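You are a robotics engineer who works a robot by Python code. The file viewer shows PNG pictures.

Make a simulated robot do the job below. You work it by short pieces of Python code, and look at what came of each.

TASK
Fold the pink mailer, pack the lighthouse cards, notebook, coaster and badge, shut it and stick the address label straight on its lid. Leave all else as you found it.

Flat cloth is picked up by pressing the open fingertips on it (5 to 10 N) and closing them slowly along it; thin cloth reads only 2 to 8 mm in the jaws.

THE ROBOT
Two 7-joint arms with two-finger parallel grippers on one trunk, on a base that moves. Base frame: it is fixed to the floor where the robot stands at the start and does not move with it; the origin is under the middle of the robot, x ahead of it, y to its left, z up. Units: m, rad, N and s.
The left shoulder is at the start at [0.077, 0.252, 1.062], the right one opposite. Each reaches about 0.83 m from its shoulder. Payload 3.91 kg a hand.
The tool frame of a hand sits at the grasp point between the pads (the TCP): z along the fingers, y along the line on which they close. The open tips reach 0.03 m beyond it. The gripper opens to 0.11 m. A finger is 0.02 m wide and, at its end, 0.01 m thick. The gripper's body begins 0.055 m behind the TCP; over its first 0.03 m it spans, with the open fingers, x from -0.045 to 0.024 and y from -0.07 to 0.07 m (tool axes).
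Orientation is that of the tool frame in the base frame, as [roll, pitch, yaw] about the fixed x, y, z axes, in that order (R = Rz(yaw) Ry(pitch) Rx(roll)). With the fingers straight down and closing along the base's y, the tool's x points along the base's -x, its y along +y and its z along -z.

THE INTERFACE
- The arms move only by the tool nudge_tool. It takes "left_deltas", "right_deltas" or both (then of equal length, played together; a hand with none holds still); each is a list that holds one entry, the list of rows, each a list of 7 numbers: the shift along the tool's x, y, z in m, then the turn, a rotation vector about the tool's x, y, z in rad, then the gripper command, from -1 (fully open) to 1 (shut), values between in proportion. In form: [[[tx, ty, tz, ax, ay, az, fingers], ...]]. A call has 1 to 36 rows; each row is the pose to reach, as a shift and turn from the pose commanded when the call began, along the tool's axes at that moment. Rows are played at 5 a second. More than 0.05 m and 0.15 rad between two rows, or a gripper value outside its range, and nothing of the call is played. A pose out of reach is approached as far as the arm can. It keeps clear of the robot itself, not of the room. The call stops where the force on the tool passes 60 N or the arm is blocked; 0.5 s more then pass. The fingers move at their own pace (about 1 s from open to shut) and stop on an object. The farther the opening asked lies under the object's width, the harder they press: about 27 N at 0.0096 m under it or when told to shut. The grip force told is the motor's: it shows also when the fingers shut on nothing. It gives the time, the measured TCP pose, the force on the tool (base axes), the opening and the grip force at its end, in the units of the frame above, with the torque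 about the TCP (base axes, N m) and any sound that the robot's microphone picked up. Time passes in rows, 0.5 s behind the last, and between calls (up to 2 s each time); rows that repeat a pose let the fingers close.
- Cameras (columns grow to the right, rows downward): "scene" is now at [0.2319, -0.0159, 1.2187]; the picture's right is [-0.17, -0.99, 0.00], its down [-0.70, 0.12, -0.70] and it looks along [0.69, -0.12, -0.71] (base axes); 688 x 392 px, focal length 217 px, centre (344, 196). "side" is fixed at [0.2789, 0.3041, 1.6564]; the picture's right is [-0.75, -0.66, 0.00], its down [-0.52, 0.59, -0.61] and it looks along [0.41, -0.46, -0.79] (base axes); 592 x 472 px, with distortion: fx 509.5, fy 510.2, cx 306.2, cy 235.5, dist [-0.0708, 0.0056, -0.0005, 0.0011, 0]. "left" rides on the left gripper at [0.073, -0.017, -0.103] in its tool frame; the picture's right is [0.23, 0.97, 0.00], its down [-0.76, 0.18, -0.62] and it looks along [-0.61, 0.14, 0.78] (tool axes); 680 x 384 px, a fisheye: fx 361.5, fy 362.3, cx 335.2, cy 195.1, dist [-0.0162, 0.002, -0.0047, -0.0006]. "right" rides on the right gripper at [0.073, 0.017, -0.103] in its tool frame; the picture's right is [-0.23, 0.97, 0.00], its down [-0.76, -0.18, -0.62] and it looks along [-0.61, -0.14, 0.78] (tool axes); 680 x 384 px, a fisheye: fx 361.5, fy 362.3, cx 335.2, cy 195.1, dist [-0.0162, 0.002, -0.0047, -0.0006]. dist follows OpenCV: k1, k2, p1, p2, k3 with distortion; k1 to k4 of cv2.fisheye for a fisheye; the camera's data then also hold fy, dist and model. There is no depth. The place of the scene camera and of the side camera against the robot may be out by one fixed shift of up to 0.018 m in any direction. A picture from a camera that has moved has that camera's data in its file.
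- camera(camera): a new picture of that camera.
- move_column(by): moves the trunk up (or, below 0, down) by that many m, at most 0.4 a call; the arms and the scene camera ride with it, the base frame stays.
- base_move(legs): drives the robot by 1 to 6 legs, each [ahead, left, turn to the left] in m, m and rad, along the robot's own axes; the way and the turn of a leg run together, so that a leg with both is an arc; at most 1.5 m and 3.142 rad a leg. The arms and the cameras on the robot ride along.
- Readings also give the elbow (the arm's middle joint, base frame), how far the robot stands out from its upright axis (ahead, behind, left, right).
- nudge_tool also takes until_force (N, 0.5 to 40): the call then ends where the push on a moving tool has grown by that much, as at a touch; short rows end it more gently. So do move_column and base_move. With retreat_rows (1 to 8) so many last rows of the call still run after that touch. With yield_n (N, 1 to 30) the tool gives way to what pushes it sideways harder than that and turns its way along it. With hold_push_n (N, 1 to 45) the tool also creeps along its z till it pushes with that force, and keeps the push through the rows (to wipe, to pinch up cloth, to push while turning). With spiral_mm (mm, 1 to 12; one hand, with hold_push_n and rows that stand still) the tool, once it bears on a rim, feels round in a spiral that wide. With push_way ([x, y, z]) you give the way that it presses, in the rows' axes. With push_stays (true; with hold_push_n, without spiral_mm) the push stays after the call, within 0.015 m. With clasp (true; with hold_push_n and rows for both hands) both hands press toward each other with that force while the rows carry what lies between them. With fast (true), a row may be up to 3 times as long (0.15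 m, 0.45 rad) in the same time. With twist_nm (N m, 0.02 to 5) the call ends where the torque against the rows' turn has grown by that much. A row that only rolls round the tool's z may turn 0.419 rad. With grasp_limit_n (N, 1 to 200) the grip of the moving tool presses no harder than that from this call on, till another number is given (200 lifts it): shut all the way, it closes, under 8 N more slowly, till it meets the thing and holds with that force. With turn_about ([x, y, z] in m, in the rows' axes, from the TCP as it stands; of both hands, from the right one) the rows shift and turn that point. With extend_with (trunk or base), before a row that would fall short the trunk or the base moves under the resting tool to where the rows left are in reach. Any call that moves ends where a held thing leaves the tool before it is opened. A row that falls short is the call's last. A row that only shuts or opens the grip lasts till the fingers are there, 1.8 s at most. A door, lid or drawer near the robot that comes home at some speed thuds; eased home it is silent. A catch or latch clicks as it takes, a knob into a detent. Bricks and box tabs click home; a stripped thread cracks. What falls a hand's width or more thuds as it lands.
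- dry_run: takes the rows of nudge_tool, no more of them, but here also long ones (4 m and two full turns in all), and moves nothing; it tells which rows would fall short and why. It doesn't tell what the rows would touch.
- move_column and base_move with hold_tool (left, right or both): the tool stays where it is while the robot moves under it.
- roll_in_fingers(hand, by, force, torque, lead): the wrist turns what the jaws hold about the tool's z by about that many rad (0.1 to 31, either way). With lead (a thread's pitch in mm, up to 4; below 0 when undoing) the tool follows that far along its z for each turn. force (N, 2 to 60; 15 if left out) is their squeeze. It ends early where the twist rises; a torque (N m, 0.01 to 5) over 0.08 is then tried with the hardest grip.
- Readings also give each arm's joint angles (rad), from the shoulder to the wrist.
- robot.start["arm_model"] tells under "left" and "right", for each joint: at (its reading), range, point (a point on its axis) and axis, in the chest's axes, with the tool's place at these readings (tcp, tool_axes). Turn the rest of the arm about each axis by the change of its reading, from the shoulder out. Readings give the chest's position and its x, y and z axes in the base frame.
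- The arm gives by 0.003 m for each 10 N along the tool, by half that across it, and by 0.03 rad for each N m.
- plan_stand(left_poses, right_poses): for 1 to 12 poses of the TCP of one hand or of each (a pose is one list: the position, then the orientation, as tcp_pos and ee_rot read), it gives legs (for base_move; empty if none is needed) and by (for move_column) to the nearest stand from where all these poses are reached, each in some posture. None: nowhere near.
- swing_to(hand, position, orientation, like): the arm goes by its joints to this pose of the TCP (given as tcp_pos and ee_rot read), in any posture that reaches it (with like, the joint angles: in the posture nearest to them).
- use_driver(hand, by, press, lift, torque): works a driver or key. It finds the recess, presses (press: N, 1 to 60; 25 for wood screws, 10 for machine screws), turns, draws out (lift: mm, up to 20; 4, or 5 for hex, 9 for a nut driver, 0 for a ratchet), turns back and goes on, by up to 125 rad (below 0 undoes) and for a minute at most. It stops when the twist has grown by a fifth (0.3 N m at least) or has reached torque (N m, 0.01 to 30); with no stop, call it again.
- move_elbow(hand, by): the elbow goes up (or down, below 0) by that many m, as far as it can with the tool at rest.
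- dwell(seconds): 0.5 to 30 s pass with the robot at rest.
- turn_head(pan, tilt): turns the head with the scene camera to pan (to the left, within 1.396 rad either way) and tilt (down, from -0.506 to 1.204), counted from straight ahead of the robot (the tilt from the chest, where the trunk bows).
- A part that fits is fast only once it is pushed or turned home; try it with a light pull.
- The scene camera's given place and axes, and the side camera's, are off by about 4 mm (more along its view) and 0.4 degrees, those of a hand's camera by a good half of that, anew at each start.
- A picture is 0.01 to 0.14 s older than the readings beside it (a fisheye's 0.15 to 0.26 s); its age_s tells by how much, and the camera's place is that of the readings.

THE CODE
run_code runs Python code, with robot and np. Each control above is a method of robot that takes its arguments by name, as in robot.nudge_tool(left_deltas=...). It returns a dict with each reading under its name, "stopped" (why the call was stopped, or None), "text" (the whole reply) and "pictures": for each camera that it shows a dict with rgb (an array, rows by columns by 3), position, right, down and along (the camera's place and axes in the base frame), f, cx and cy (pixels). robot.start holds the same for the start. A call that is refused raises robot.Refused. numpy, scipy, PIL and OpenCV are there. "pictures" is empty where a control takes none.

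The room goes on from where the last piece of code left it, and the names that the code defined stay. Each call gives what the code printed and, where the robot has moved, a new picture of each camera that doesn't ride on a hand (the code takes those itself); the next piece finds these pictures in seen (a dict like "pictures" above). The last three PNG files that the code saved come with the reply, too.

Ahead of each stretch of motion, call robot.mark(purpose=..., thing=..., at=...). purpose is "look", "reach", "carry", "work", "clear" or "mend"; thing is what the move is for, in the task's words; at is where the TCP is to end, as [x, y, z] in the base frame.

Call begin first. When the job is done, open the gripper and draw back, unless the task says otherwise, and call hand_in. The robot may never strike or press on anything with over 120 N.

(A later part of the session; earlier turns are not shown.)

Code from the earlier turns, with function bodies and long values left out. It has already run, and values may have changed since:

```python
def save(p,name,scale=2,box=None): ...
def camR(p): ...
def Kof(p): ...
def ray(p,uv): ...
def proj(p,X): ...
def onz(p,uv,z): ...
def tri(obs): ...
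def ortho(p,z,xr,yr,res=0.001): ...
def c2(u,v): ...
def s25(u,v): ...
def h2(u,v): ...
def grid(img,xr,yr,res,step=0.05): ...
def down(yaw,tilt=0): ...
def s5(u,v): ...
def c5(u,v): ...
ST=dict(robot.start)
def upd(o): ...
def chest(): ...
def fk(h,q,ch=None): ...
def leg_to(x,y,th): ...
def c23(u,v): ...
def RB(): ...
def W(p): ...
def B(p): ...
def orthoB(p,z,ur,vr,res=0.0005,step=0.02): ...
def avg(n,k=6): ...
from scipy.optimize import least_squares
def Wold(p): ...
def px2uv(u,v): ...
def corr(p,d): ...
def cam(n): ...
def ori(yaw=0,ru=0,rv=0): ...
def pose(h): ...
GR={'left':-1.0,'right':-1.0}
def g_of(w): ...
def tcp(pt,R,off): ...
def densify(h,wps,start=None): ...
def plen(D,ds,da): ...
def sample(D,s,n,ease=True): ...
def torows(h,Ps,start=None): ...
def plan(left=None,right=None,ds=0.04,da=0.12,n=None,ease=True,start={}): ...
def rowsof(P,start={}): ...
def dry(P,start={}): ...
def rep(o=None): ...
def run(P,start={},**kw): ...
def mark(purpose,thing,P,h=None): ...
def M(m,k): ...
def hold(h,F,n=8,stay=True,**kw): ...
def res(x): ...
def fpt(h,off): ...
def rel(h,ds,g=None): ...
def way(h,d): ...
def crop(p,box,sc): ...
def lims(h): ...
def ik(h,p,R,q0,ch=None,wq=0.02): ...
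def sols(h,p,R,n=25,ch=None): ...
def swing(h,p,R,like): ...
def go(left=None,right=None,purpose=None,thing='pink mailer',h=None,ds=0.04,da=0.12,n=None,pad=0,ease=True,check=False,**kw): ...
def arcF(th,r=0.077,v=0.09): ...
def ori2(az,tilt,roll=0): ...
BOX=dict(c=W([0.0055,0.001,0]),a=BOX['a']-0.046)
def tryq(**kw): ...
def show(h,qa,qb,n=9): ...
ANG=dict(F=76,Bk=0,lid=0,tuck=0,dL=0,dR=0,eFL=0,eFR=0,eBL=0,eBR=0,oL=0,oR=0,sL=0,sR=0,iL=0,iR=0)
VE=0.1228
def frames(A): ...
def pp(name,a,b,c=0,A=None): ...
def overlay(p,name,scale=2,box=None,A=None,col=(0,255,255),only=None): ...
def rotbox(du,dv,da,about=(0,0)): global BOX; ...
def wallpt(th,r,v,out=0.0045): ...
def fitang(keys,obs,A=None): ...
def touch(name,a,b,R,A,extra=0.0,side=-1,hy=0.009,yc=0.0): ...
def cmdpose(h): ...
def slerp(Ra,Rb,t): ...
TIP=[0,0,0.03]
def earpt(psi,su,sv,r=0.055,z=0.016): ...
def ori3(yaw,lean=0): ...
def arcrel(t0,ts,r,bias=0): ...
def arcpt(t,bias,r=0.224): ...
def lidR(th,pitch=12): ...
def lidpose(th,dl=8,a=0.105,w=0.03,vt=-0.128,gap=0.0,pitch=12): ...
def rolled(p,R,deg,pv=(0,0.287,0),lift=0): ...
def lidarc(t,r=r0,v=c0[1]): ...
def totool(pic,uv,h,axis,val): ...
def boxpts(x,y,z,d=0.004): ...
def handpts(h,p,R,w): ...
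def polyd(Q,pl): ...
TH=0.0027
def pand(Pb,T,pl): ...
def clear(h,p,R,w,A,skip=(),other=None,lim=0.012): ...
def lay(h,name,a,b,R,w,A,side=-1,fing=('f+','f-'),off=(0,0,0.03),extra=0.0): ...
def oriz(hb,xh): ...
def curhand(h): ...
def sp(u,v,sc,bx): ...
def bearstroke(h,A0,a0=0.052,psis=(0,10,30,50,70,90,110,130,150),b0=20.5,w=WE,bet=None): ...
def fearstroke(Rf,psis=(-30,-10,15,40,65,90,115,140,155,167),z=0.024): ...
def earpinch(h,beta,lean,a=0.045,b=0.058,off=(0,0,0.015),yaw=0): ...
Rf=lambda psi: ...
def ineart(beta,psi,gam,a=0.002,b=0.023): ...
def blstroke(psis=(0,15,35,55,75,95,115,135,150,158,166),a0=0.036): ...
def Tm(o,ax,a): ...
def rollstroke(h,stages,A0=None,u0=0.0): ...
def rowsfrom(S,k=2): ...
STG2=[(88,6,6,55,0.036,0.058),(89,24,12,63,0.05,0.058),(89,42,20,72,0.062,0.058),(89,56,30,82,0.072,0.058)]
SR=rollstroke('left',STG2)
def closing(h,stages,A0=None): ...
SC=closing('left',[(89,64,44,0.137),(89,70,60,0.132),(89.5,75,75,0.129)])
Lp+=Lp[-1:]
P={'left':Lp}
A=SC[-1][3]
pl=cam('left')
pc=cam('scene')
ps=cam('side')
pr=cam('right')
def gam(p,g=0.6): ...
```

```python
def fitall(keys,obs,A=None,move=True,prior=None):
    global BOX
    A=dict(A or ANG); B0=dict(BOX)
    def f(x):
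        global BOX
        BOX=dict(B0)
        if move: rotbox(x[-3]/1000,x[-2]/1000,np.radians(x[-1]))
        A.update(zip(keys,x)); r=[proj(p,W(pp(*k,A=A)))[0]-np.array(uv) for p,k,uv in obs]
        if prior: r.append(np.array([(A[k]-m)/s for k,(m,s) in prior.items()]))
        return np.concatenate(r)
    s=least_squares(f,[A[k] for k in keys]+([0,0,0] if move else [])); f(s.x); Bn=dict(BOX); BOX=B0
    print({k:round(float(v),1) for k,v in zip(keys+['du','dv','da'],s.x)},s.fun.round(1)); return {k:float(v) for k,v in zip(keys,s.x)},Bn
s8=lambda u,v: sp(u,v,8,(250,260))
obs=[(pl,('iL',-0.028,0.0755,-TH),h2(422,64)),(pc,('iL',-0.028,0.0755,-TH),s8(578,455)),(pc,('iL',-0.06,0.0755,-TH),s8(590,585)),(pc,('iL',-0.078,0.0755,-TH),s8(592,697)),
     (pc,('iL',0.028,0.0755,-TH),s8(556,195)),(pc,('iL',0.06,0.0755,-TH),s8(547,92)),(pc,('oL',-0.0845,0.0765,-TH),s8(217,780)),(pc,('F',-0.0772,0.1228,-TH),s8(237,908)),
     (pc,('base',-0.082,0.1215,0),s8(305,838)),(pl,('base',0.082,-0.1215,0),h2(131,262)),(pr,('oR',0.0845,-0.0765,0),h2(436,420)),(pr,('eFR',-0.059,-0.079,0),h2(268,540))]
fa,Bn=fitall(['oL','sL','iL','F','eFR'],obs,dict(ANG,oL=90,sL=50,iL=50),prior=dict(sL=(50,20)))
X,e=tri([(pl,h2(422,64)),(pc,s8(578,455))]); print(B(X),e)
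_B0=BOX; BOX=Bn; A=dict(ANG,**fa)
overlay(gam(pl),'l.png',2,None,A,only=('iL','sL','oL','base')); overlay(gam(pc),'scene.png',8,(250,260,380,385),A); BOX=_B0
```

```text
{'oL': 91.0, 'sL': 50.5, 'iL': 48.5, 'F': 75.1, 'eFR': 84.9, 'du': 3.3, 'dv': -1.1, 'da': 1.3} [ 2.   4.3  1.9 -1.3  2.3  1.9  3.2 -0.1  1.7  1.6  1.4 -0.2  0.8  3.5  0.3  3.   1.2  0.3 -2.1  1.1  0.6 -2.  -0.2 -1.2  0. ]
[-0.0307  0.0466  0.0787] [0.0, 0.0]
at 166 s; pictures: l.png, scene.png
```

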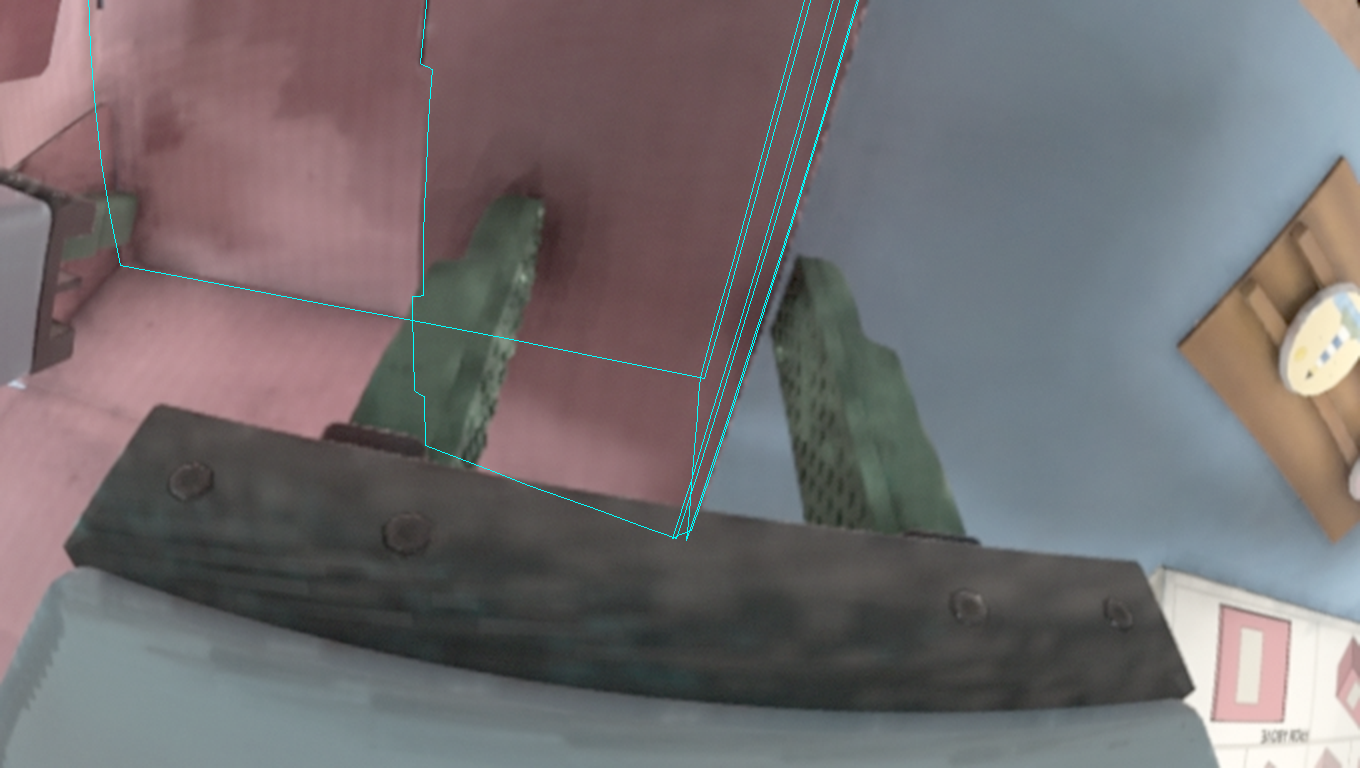

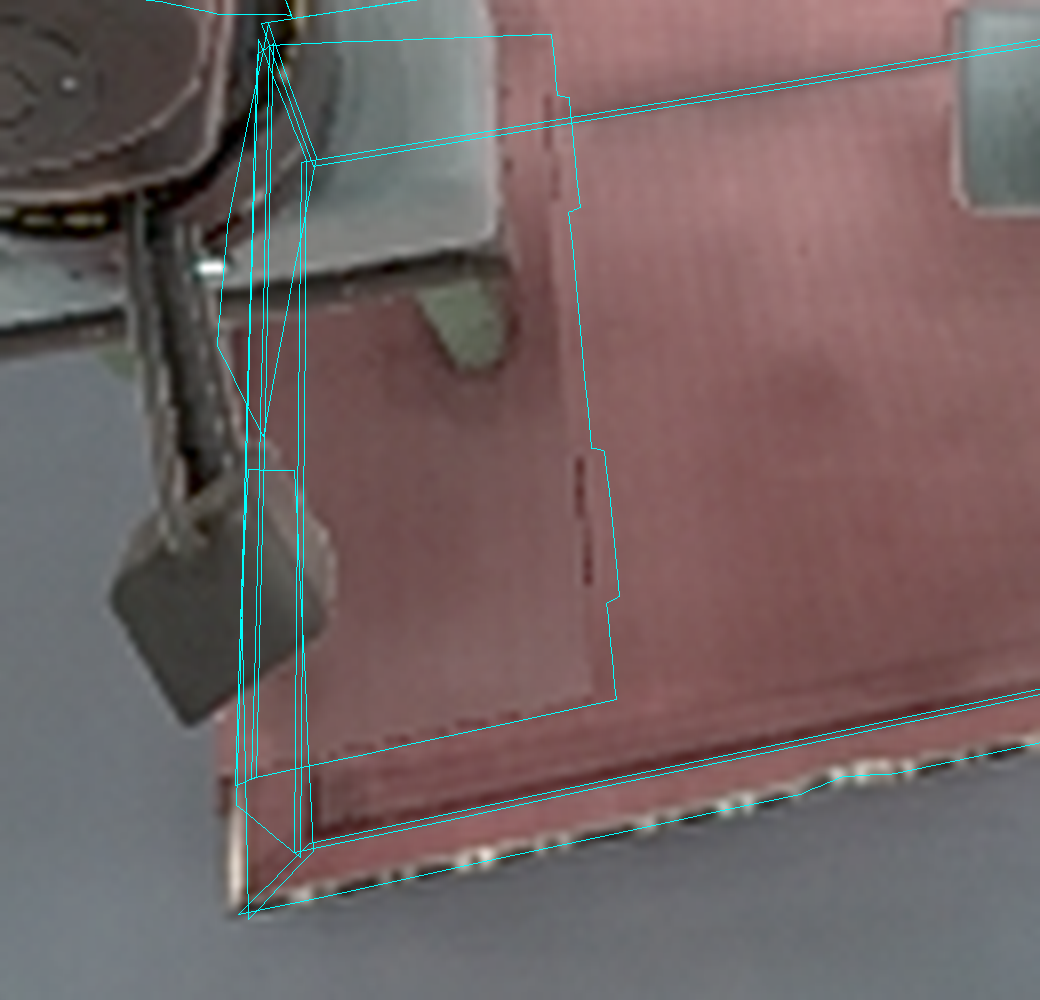

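```python
rotbox(0.0035,-0.0005,np.radians(0.3))
SB=rollstroke('left',[(89,50,36,84,0.054,0.056),(88,36,24,74,0.054,0.056),(87,20,14,62,0.054,0.056),(84,10,8,55,0.054,0.056)])
Lp=[(p,R,GR['left']) for p,R,_ in plan(left=[(p,R) for p,R,w,A in SB],n=6,ease=False,start={'left':pose('left')})['left']]
Lp=[(p,R,g_of(0.054)) for p,R,_ in Lp]; Lp+=Lp[-1:]
pR,RR=pose('right')
P={'left':Lp,'right':[(pR-[0,0,d],RR,1.) for d in (0.004,0.008,0.011,0.011,0.011,0.011,0.011)]}
mark('mend','pink mailer',P,'left'); run(P)
A=SB[-1][3]
pl=cam('left'); pc=cam('scene'); ps=cam('side'); pr=cam('right')
overlay(gam(pl),'l.png',2,None,A); save(gam(pc),'scene.png',8,(240,240,380,385)); overlay(gam(pc),'scene2.png',4,(200,150,500,392),A)
```

```text
> left joints allow a turn about the tool's z of: [4.189, -1.745]
  > right joints allow a turn about the tool's z of: [2.618, -5.411]
  > stops so far: 1, the hardest at 65 N
l tcp [-0.0032  0.1686  0.1417] tip [-0.0032  0.1515  0.1171] F [ 0.3 -0.2  0.1] T [ 0.01 -0.01 -0.01] w 0.055 q [ 1.48  1.02 -1.24  2.33  1.53 -1.1   1.18]
r tcp [ 0.0457 -0.1146  0.0311] tip [ 0.0581 -0.1172  0.0039] F [ 0.5 -5.3 29.8] T [-0.12  0.36 -0.02] w 0.0024 q [ 1.76  0.66 -1.9   2.24  0.71 -1.49  1.93]
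at 168 s; pictures: scene, side, l.png, scene.png, scene2.png
```

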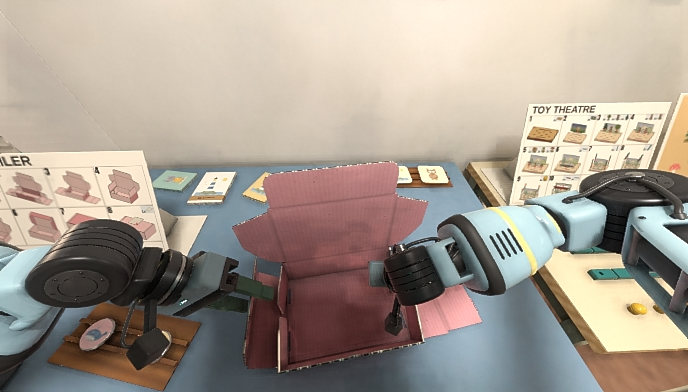

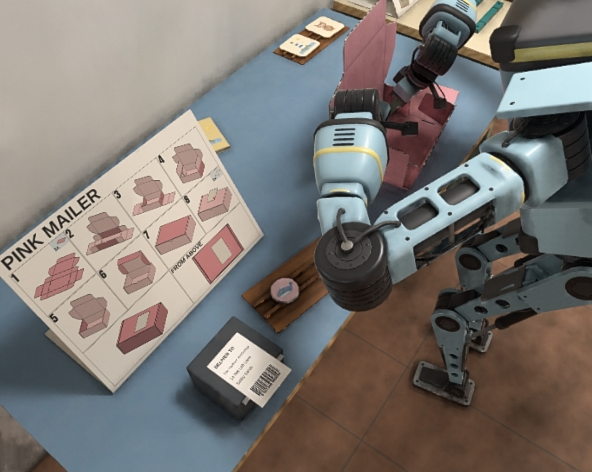

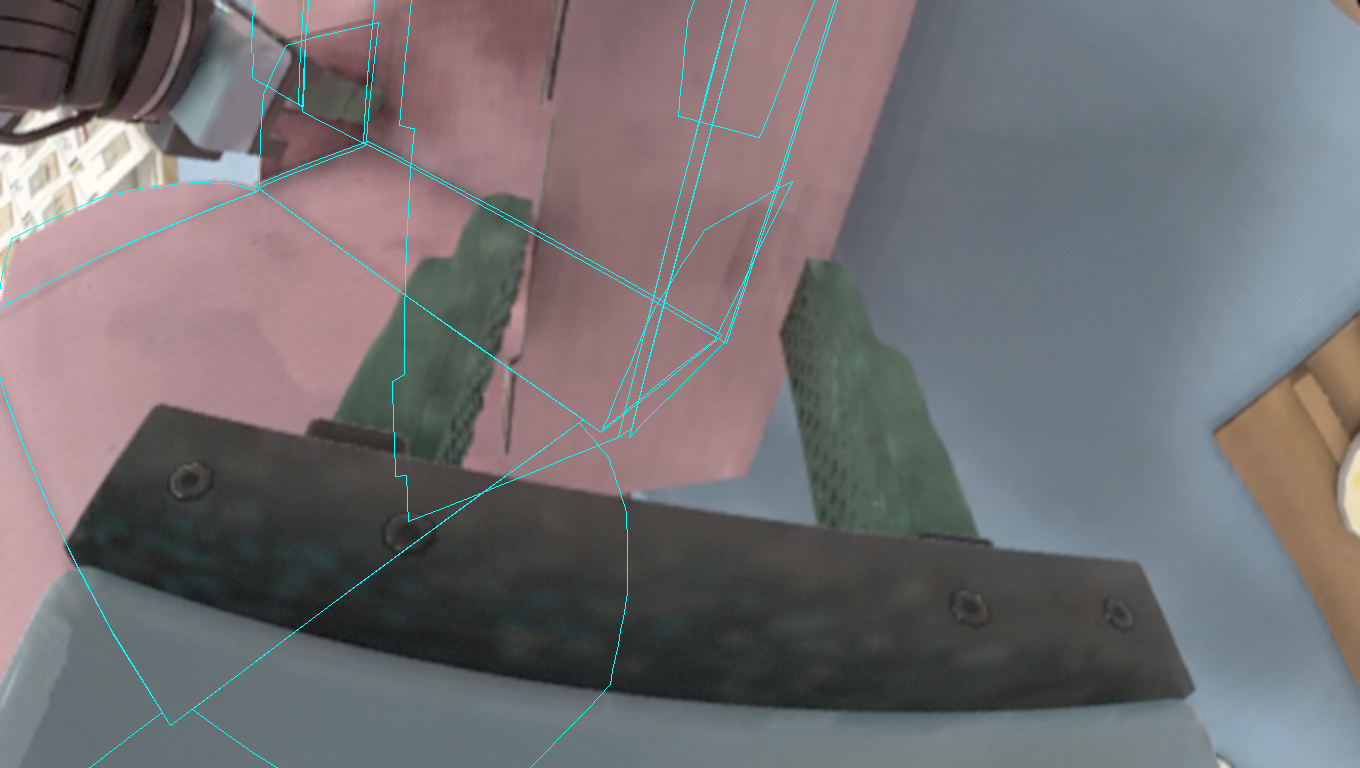

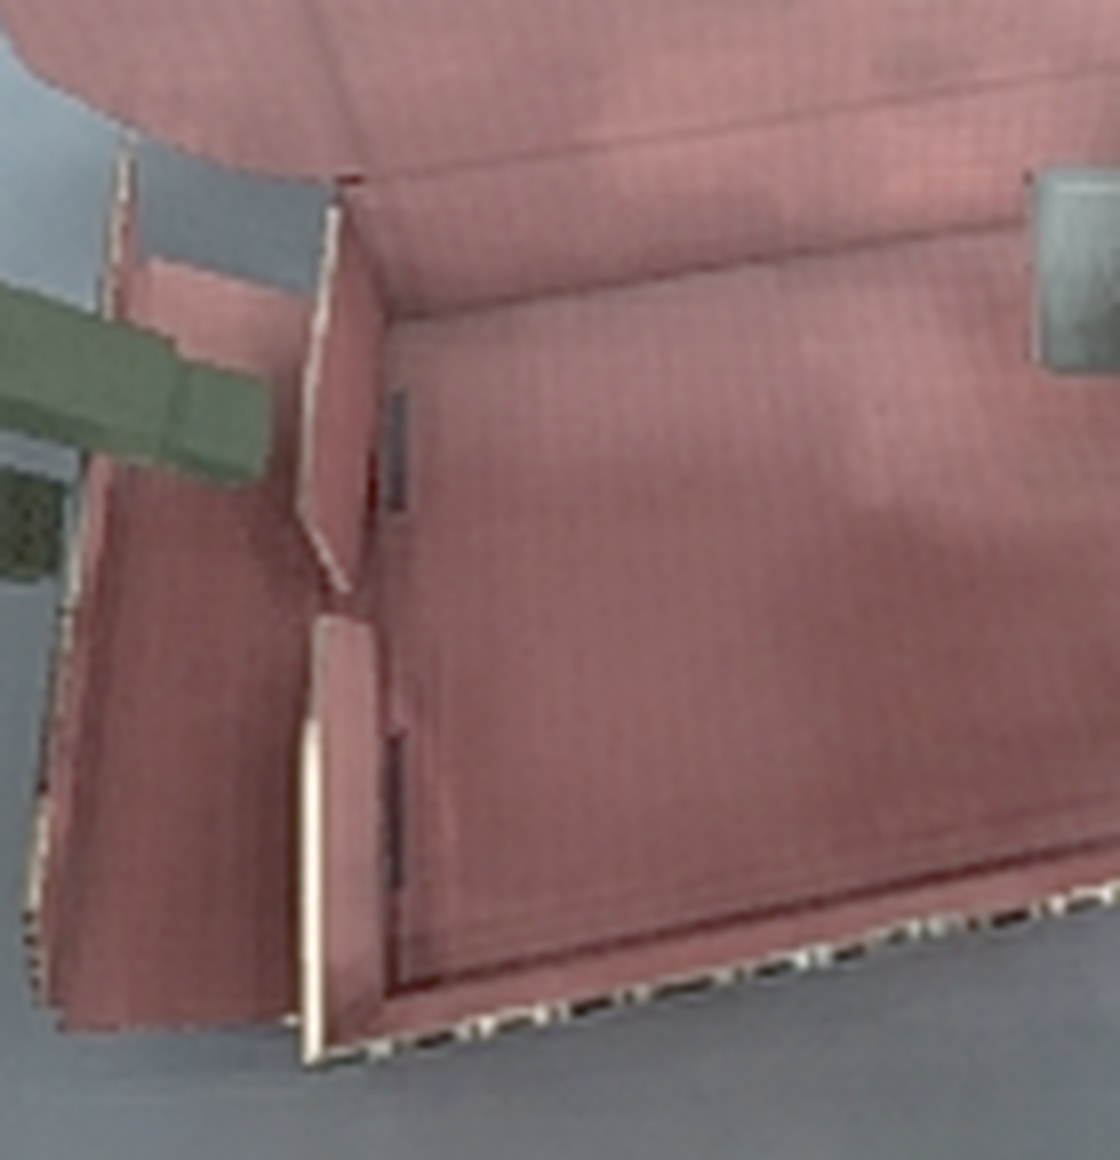

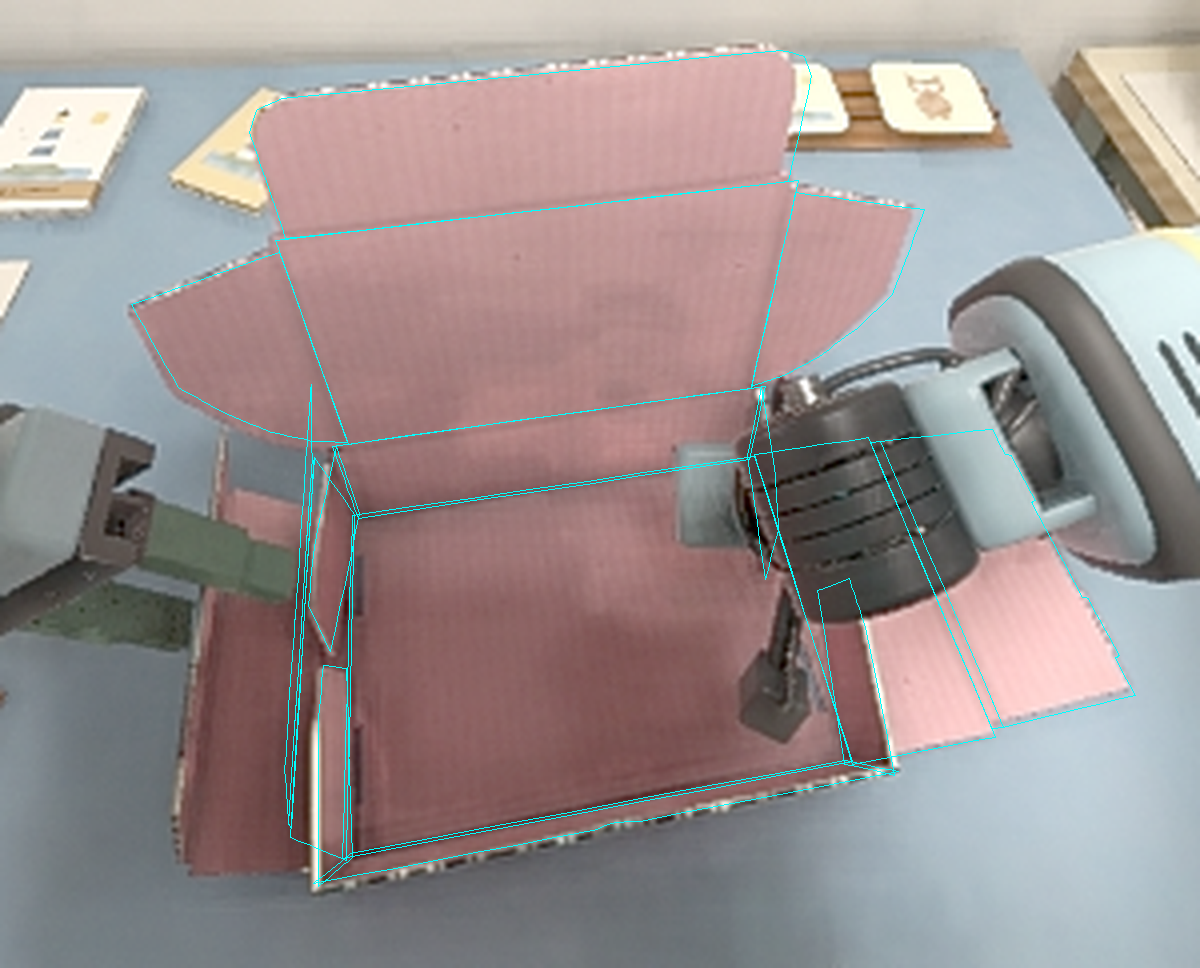

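```python
s8=lambda u,v: sp(u,v,8,(240,240)); s4=lambda u,v: sp(u,v,4,(200,150))
obs=[(pl,('iL',-0.028,0.0755,-TH),h2(553,100)),(pl,('iL',0.028,0.0755,-TH),h2(520,355)),(pl,('sL',0.081,0.0,-TH),h2(748,472)),(pc,('iL',0.078,0.0755,-TH/2),s8(127,140)),(pc,('oL',-0.0845,0.0765,-TH/2),s8(62,1028))]
fa,_=fitall(['oL','sL','iL'],obs,dict(ANG,oL=40,sL=25,iL=25),move=False,prior=dict(sL=(25,15)))
ANG.update(fa)
overlay(gam(pr),'r.png',2,None,ANG); overlay(gam(ps),'side.png',5,(330,0,480,210),ANG)
def dbl(u,z,lean=33,v=VE+0.0005):
    R=ori(0,0,-lean); return tcp(W([u,v,z]),R,TIP),R
Aw=dict(ANG,oL=ANG['oL']-8)
pL,RL=pose('left'); R1=ori(0,-22,-3); R2=ori(0,-4,-8)
wpL=[(tcp(W([-0.003,0.162,0.155]),R1,TIP),R1,g_of(0.05)),(tcp(W([-0.002,0.135,0.125]),R2,TIP),R2,g_of(0.036)),(*dbl(0.0,0.075,18,0.128),g_of(0.036)),(*dbl(0.0095,0.033,33,0.127),g_of(0.03))]
P=go(left=wpL,check=True,ds=0.03,da=0.1)
for p,R,g in P['left']: print(B(p+R.apply(TIP)),round((1-g)*0.055,3),clear('left',p,R,(1-g)*0.055,Aw,lim=0.012,other=curhand('right')))
print(clear('left',*dbl(0.0236,0.0104),0.003,dict(Aw,F=89,Bk=89,eBL=90,eFL=90),lim=0.02,skip=(('f','eBL'),('f','eFL'))))
```

```text
{'oL': 54.7, 'sL': 23.7, 'iL': 48.4} [ 0.9 11.8  0.2 -0.9  1.6 -0.2 19.9 -3.3  3.8 -3.4 -0.1]
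11 rows
every row is in reach
[-0.0032  0.1546  0.1285] 0.053 {}
[-0.0031  0.1583  0.1419] 0.051 {}
[-0.003   0.1609  0.1537] 0.049 {}
[-0.0026  0.1525  0.1442] 0.045 {}
[-0.0023  0.1438  0.1345] 0.041 {}
[-0.002  0.135  0.125] 0.036 {'f+/iL': 5}
[-0.0009  0.1311  0.0969] 0.036 {'f+/iL': 0}
[0.0007 0.1279 0.0721] 0.036 {'f+/iL': 0}
[0.0041 0.1276 0.0572] 0.033 {'f+/eBL': 8, 'f+/iL': 0, 'body/iL': 0}
[0.007  0.1273 0.0441] 0.032 {'f+/eBL': 7, 'f+/oL': 8, 'f+/iL': 0, 'f-/eFL': 11, 'body/iL': 0}
[0.0095 0.127  0.033 ] 0.03 {'f+/eBL': 6, 'f+/oL': 1, 'f+/iL': 0, 'f-/eFL': 11, 'body/iL': 0}
{'f+/table': 8, 'f+/base': 7, 'f+/oL': 0, 'f-/table': 8, 'f-/base': 7, 'f-/oL': 7, 'body/F': 19, 'body/eFL': 0, 'body/oL': 14, 'body/sL': 9, 'body/iL': 0, 'cam/F': 7, 'cam/eFL': 10, 'cam/iL': 8}
at 168 s; pictures: scene, side, r.png, side.png
```

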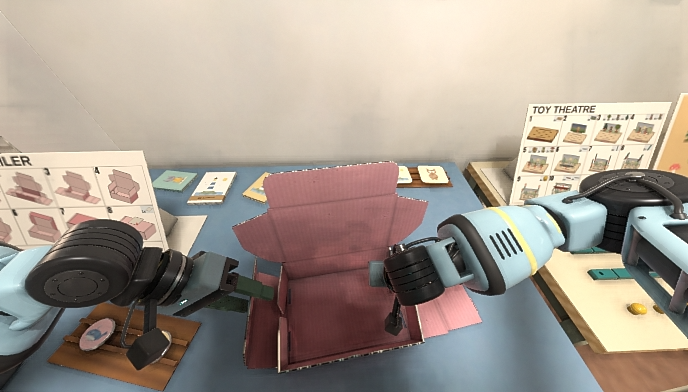

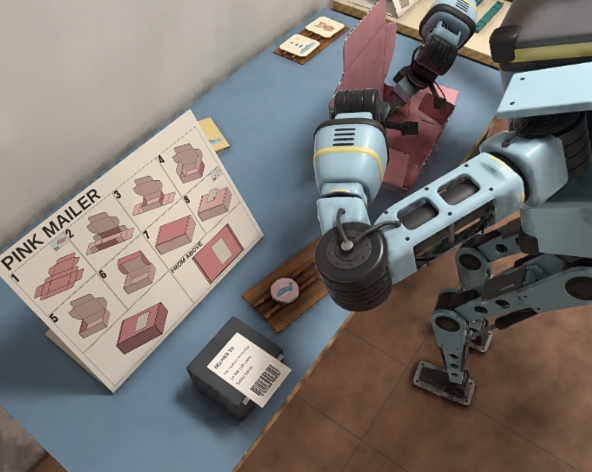

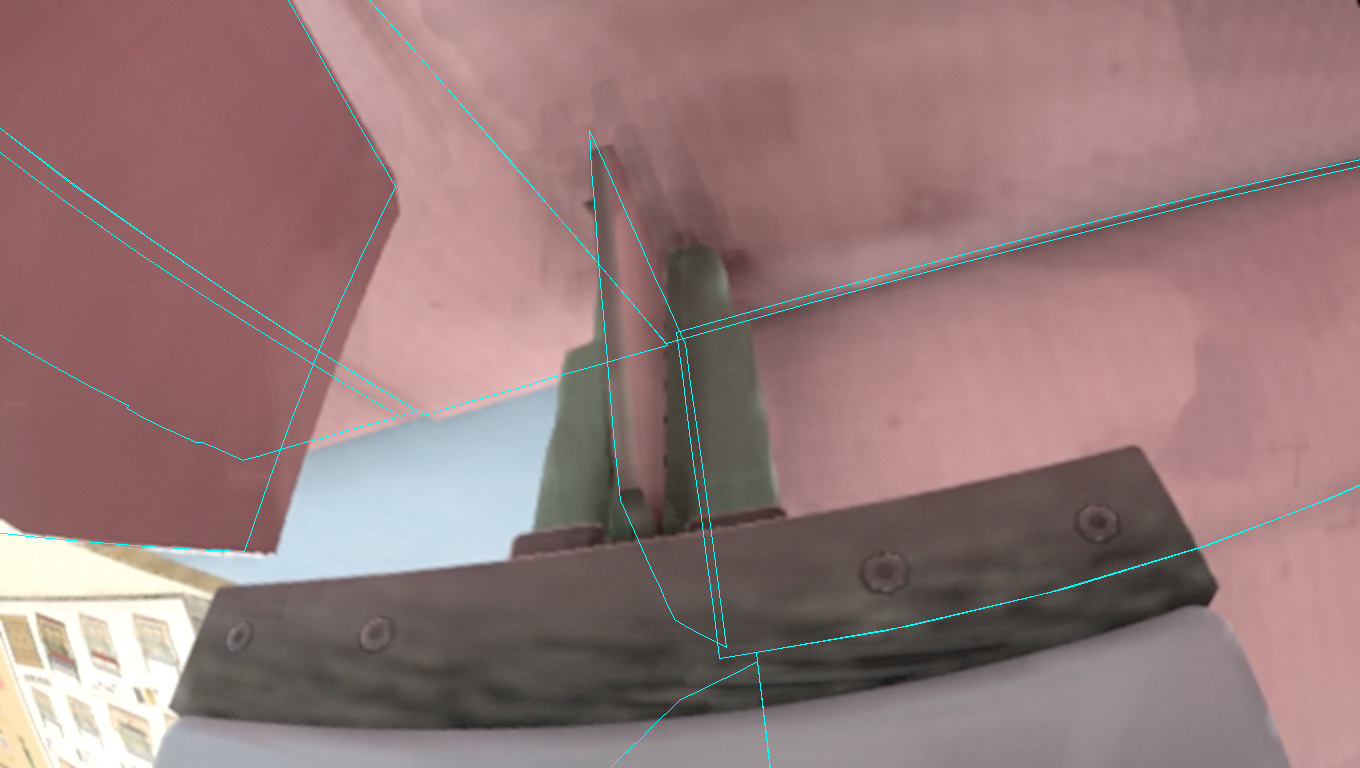

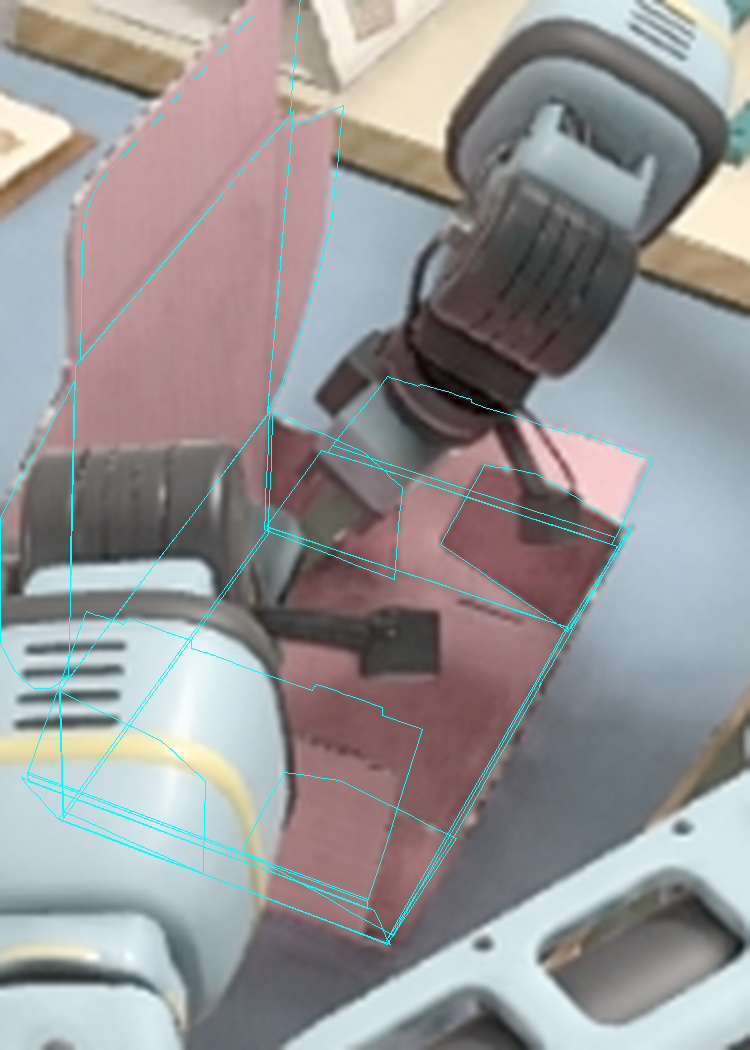

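```python
ANG.update(oL=42,sL=35,iL=35,Bk=84)
pL,RL=pose('left'); R1=ori(-12,-24,0); R2=ori(-60,-6,0); R3=ori(-90)
WII=0.0886
wpL=[(tcp(W([-0.003,0.165,0.158]),R1,TIP),R1,g_of(0.056)),(tcp(W([-0.008,0.142,0.15]),R2,TIP),R2,g_of(0.075)),(tcp(W([-0.011,0.127,0.125]),R3,TIP),R3,g_of(WII))]
P=go(left=wpL,check=True,ds=0.035,da=0.135)
Aw=dict(ANG,oL=35)
for p,R,g in P['left']: print(B(p+R.apply(TIP)),round((1-g)*0.055,3),clear('left',p,R,(1-g)*0.055,Aw,lim=0.015,other=curhand('right')))
```

```text
13 rows
every row is in reach
[-0.0033  0.1562  0.1315] 0.055 {'f+/iL': 6}
[-0.0032  0.1617  0.1481] 0.056 {}
[-0.0036  0.1634  0.1574] 0.057 {}
[-0.0048  0.1598  0.156 ] 0.06 {}
[-0.0059  0.156   0.1546] 0.063 {}
[-0.0068  0.1521  0.1532] 0.067 {}
[-0.0074  0.1482  0.1519] 0.07 {}
[-0.0079  0.1443  0.1507] 0.073 {}
[-0.0084  0.1404  0.1474] 0.076 {}
[-0.0093  0.1365  0.1409] 0.08 {}
[-0.01    0.133   0.1349] 0.083 {}
[-0.0106  0.1298  0.1296] 0.086 {}
[-0.011  0.127  0.125] 0.089 {}
at 168 s; pictures: scene, side
```

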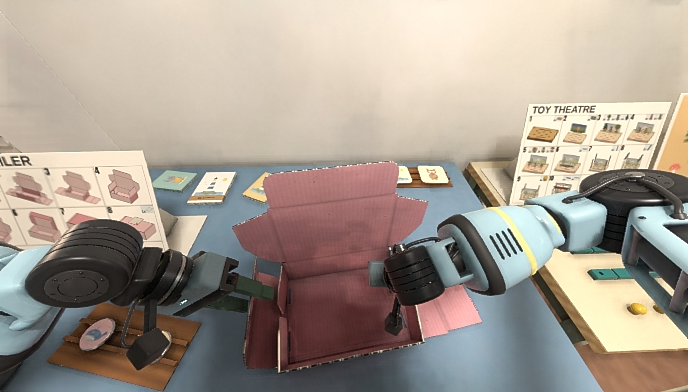

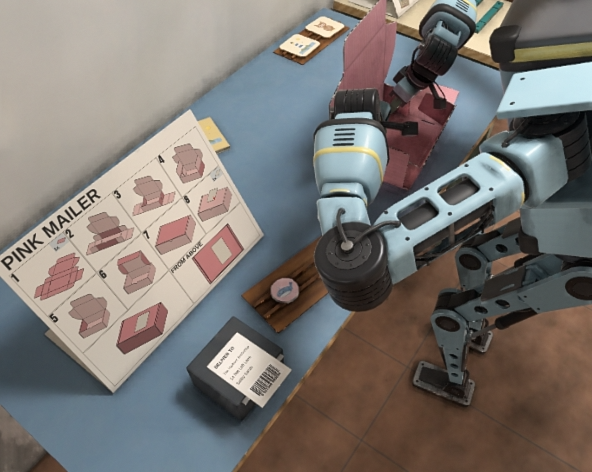

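```python
wpL[-1]=(tcp(W([-0.011,0.127,0.112]),R3,TIP),R3,g_of(WII))
go(left=wpL,ds=0.035,da=0.135,purpose='mend',thing='pink mailer',pad=1)
pl=cam('left'); pc=cam('scene'); ps=cam('side'); pr=cam('right')
overlay(gam(pl),'l.png',2,None,Aw); overlay(gam(pc),'scene.png',4,(200,150,500,392),Aw); overlay(gam(ps),'side.png',5,(310,40,480,250),Aw)
```

```text
Traceback (most recent call last):
  File "code117", line 2, in <module>
    go(left=wpL,ds=0.035,da=0.135,purpose='mend',thing='pink mailer',pad=1)
    ~~^^^^^^^^^^^^^^^^^^^^^^^^^^^^^^^^^^^^^^^^^^^^^^^^^^^^^^^^^^^^^^^^^^^^^
  File "code39", line 12, in go
    return run(P,st,**kw)
  File "code10", line 76, in run
    o=upd(robot.nudge_tool(**rowsof(P,start),**kw))
          ~~~~~~~~~~~~~~~~^^^^^^^^^^^^^^^^^^^^^^^^
Refused: row 6 steps farther than a row can; nothing moved
at 168 s; pictures: scene, side
```

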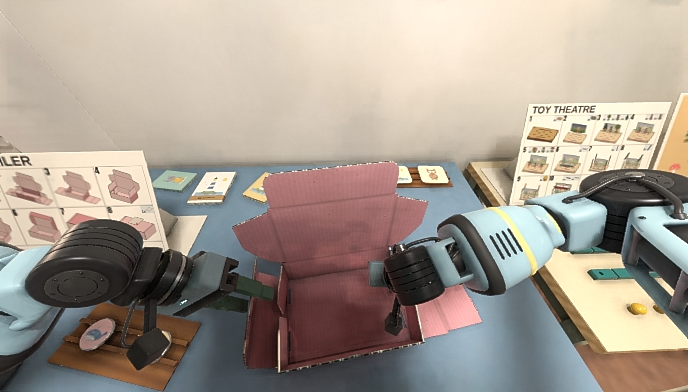

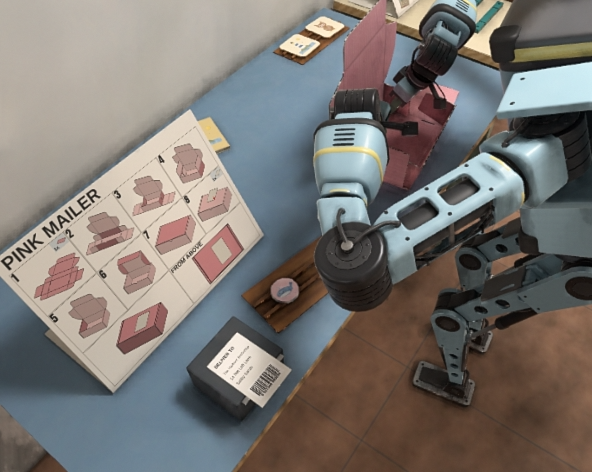

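```python
go(left=wpL,ds=0.035,da=0.12,purpose='mend',thing='pink mailer',pad=1)
pl=cam('left'); pc=cam('scene'); ps=cam('side'); pr=cam('right')
overlay(gam(pl),'l.png',2,None,Aw); overlay(gam(pc),'scene.png',4,(200,150,500,392),Aw); overlay(gam(ps),'side.png',5,(310,40,480,250),Aw)
```

```text
> left joints allow a turn about the tool's z of: [2.967, -2.967]
  > stops so far: 1, the hardest at 65 N
l tcp [-0.0105  0.1272  0.1425] tip [-0.0106  0.1272  0.1125] F [ 0.5  0.3 -0.1] T [-0.03 -0.01  0.02] w 0.089 q [ 1.78  0.54 -1.46  2.23  1.43 -1.68  0.09]
r tcp [ 0.0457 -0.1145  0.0311] tip [ 0.0581 -0.1171  0.0039] F [-0.1 -5.4 28.6] T [-0.02  0.35  0.06] w 0.0024 q [ 1.75  0.65 -1.9   2.24  0.71 -1.48  1.93]
at 171 s; pictures: scene, side, l.png, scene.png, side.png
```

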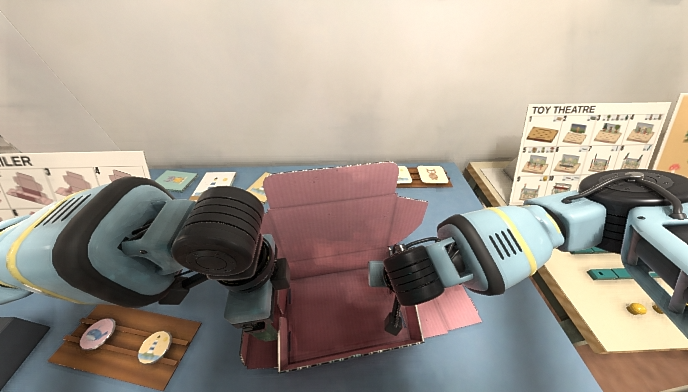

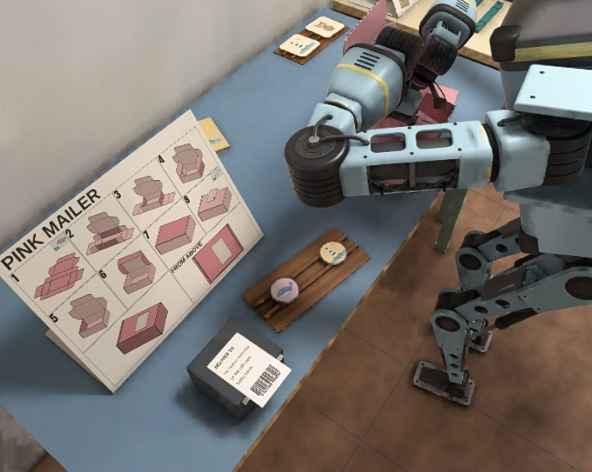

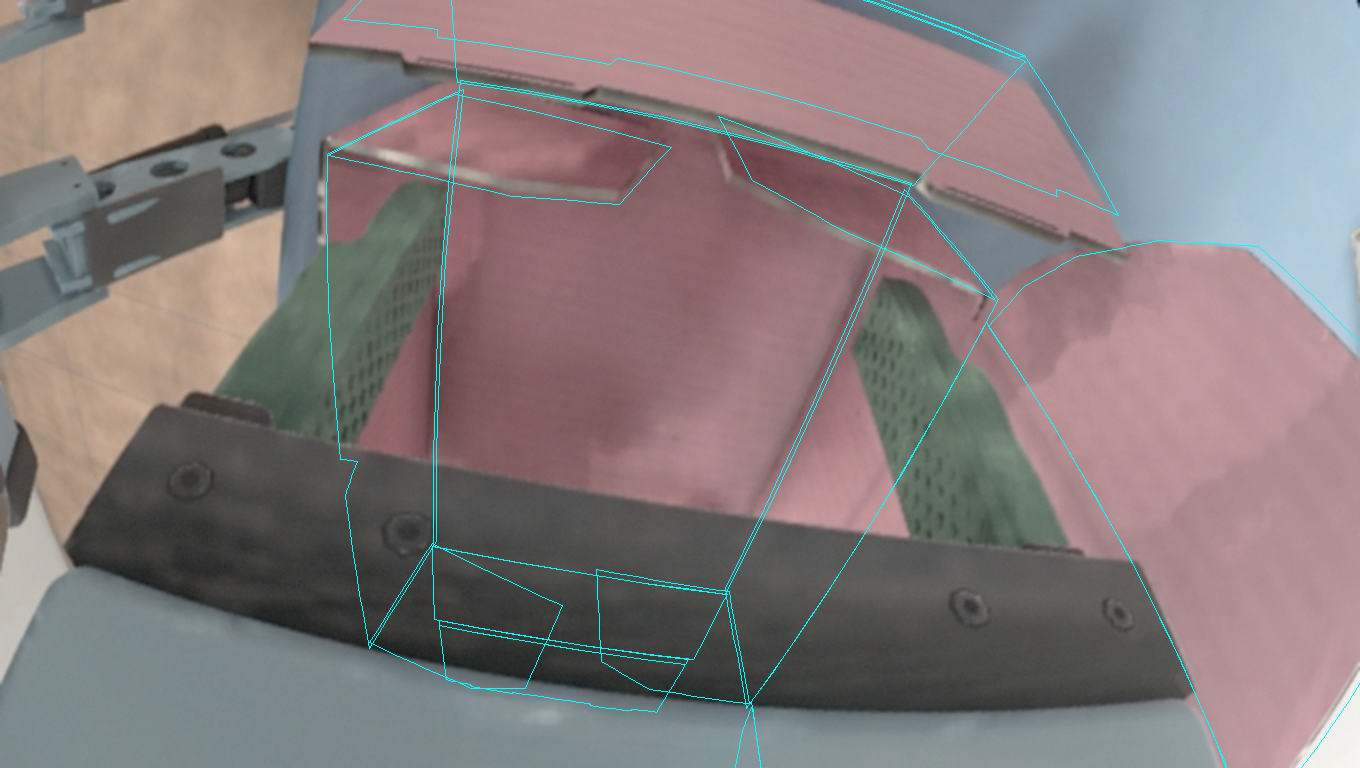

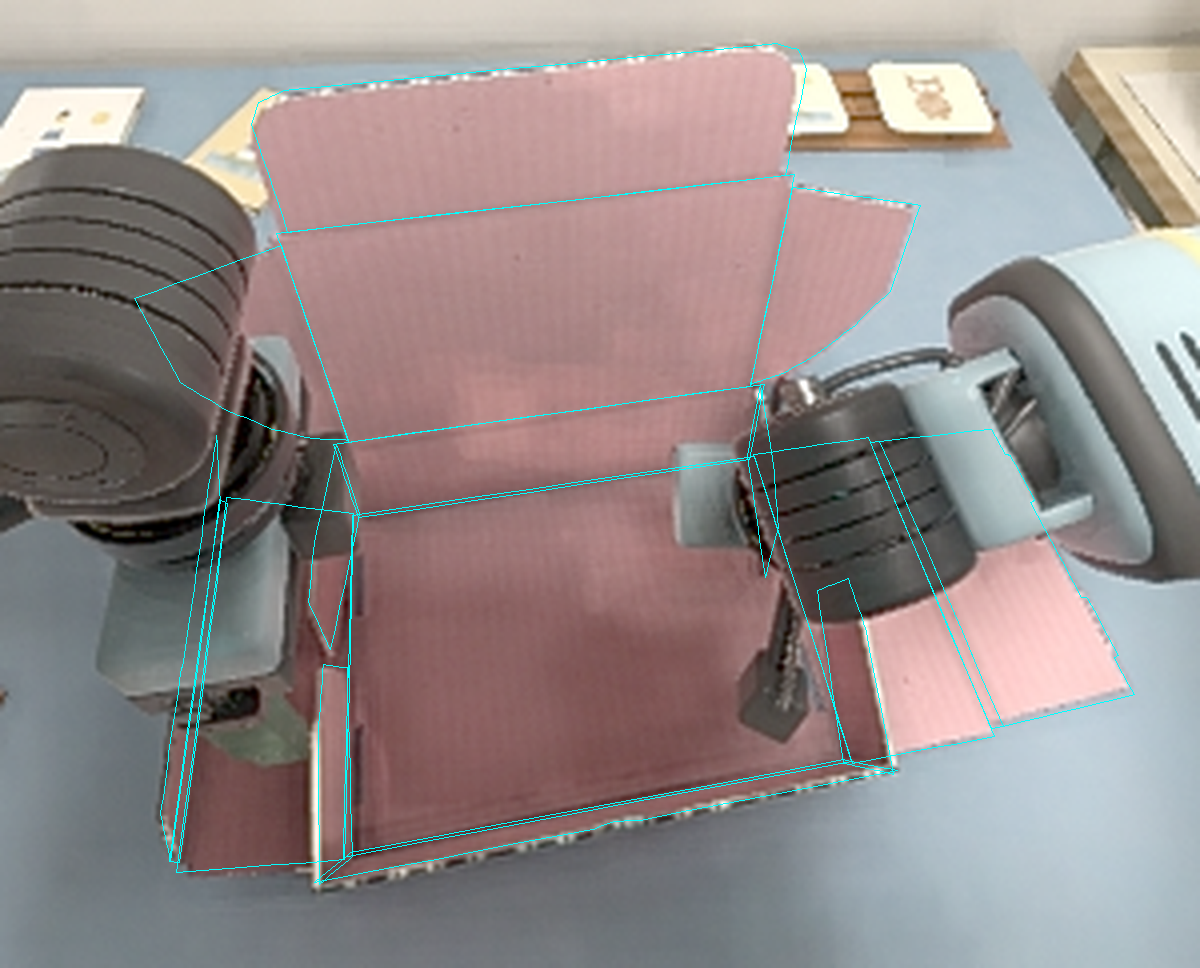

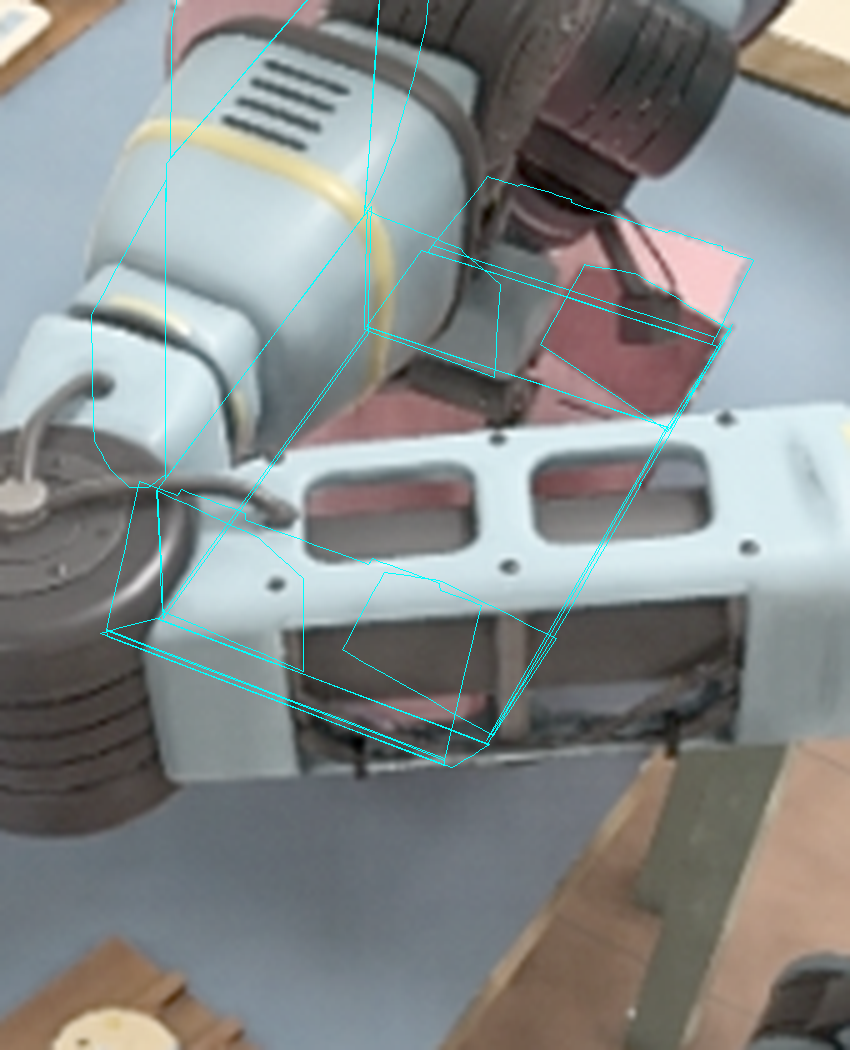

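```python
overlay(gam(pl),'l.png',4,(140,30,360,150),Aw,only=('x',)); overlay(gam(pl),'l2.png',4,(330,50,550,260),Aw,only=('x',))
```

```text
at 171 s; pictures: l.png, l2.png
```

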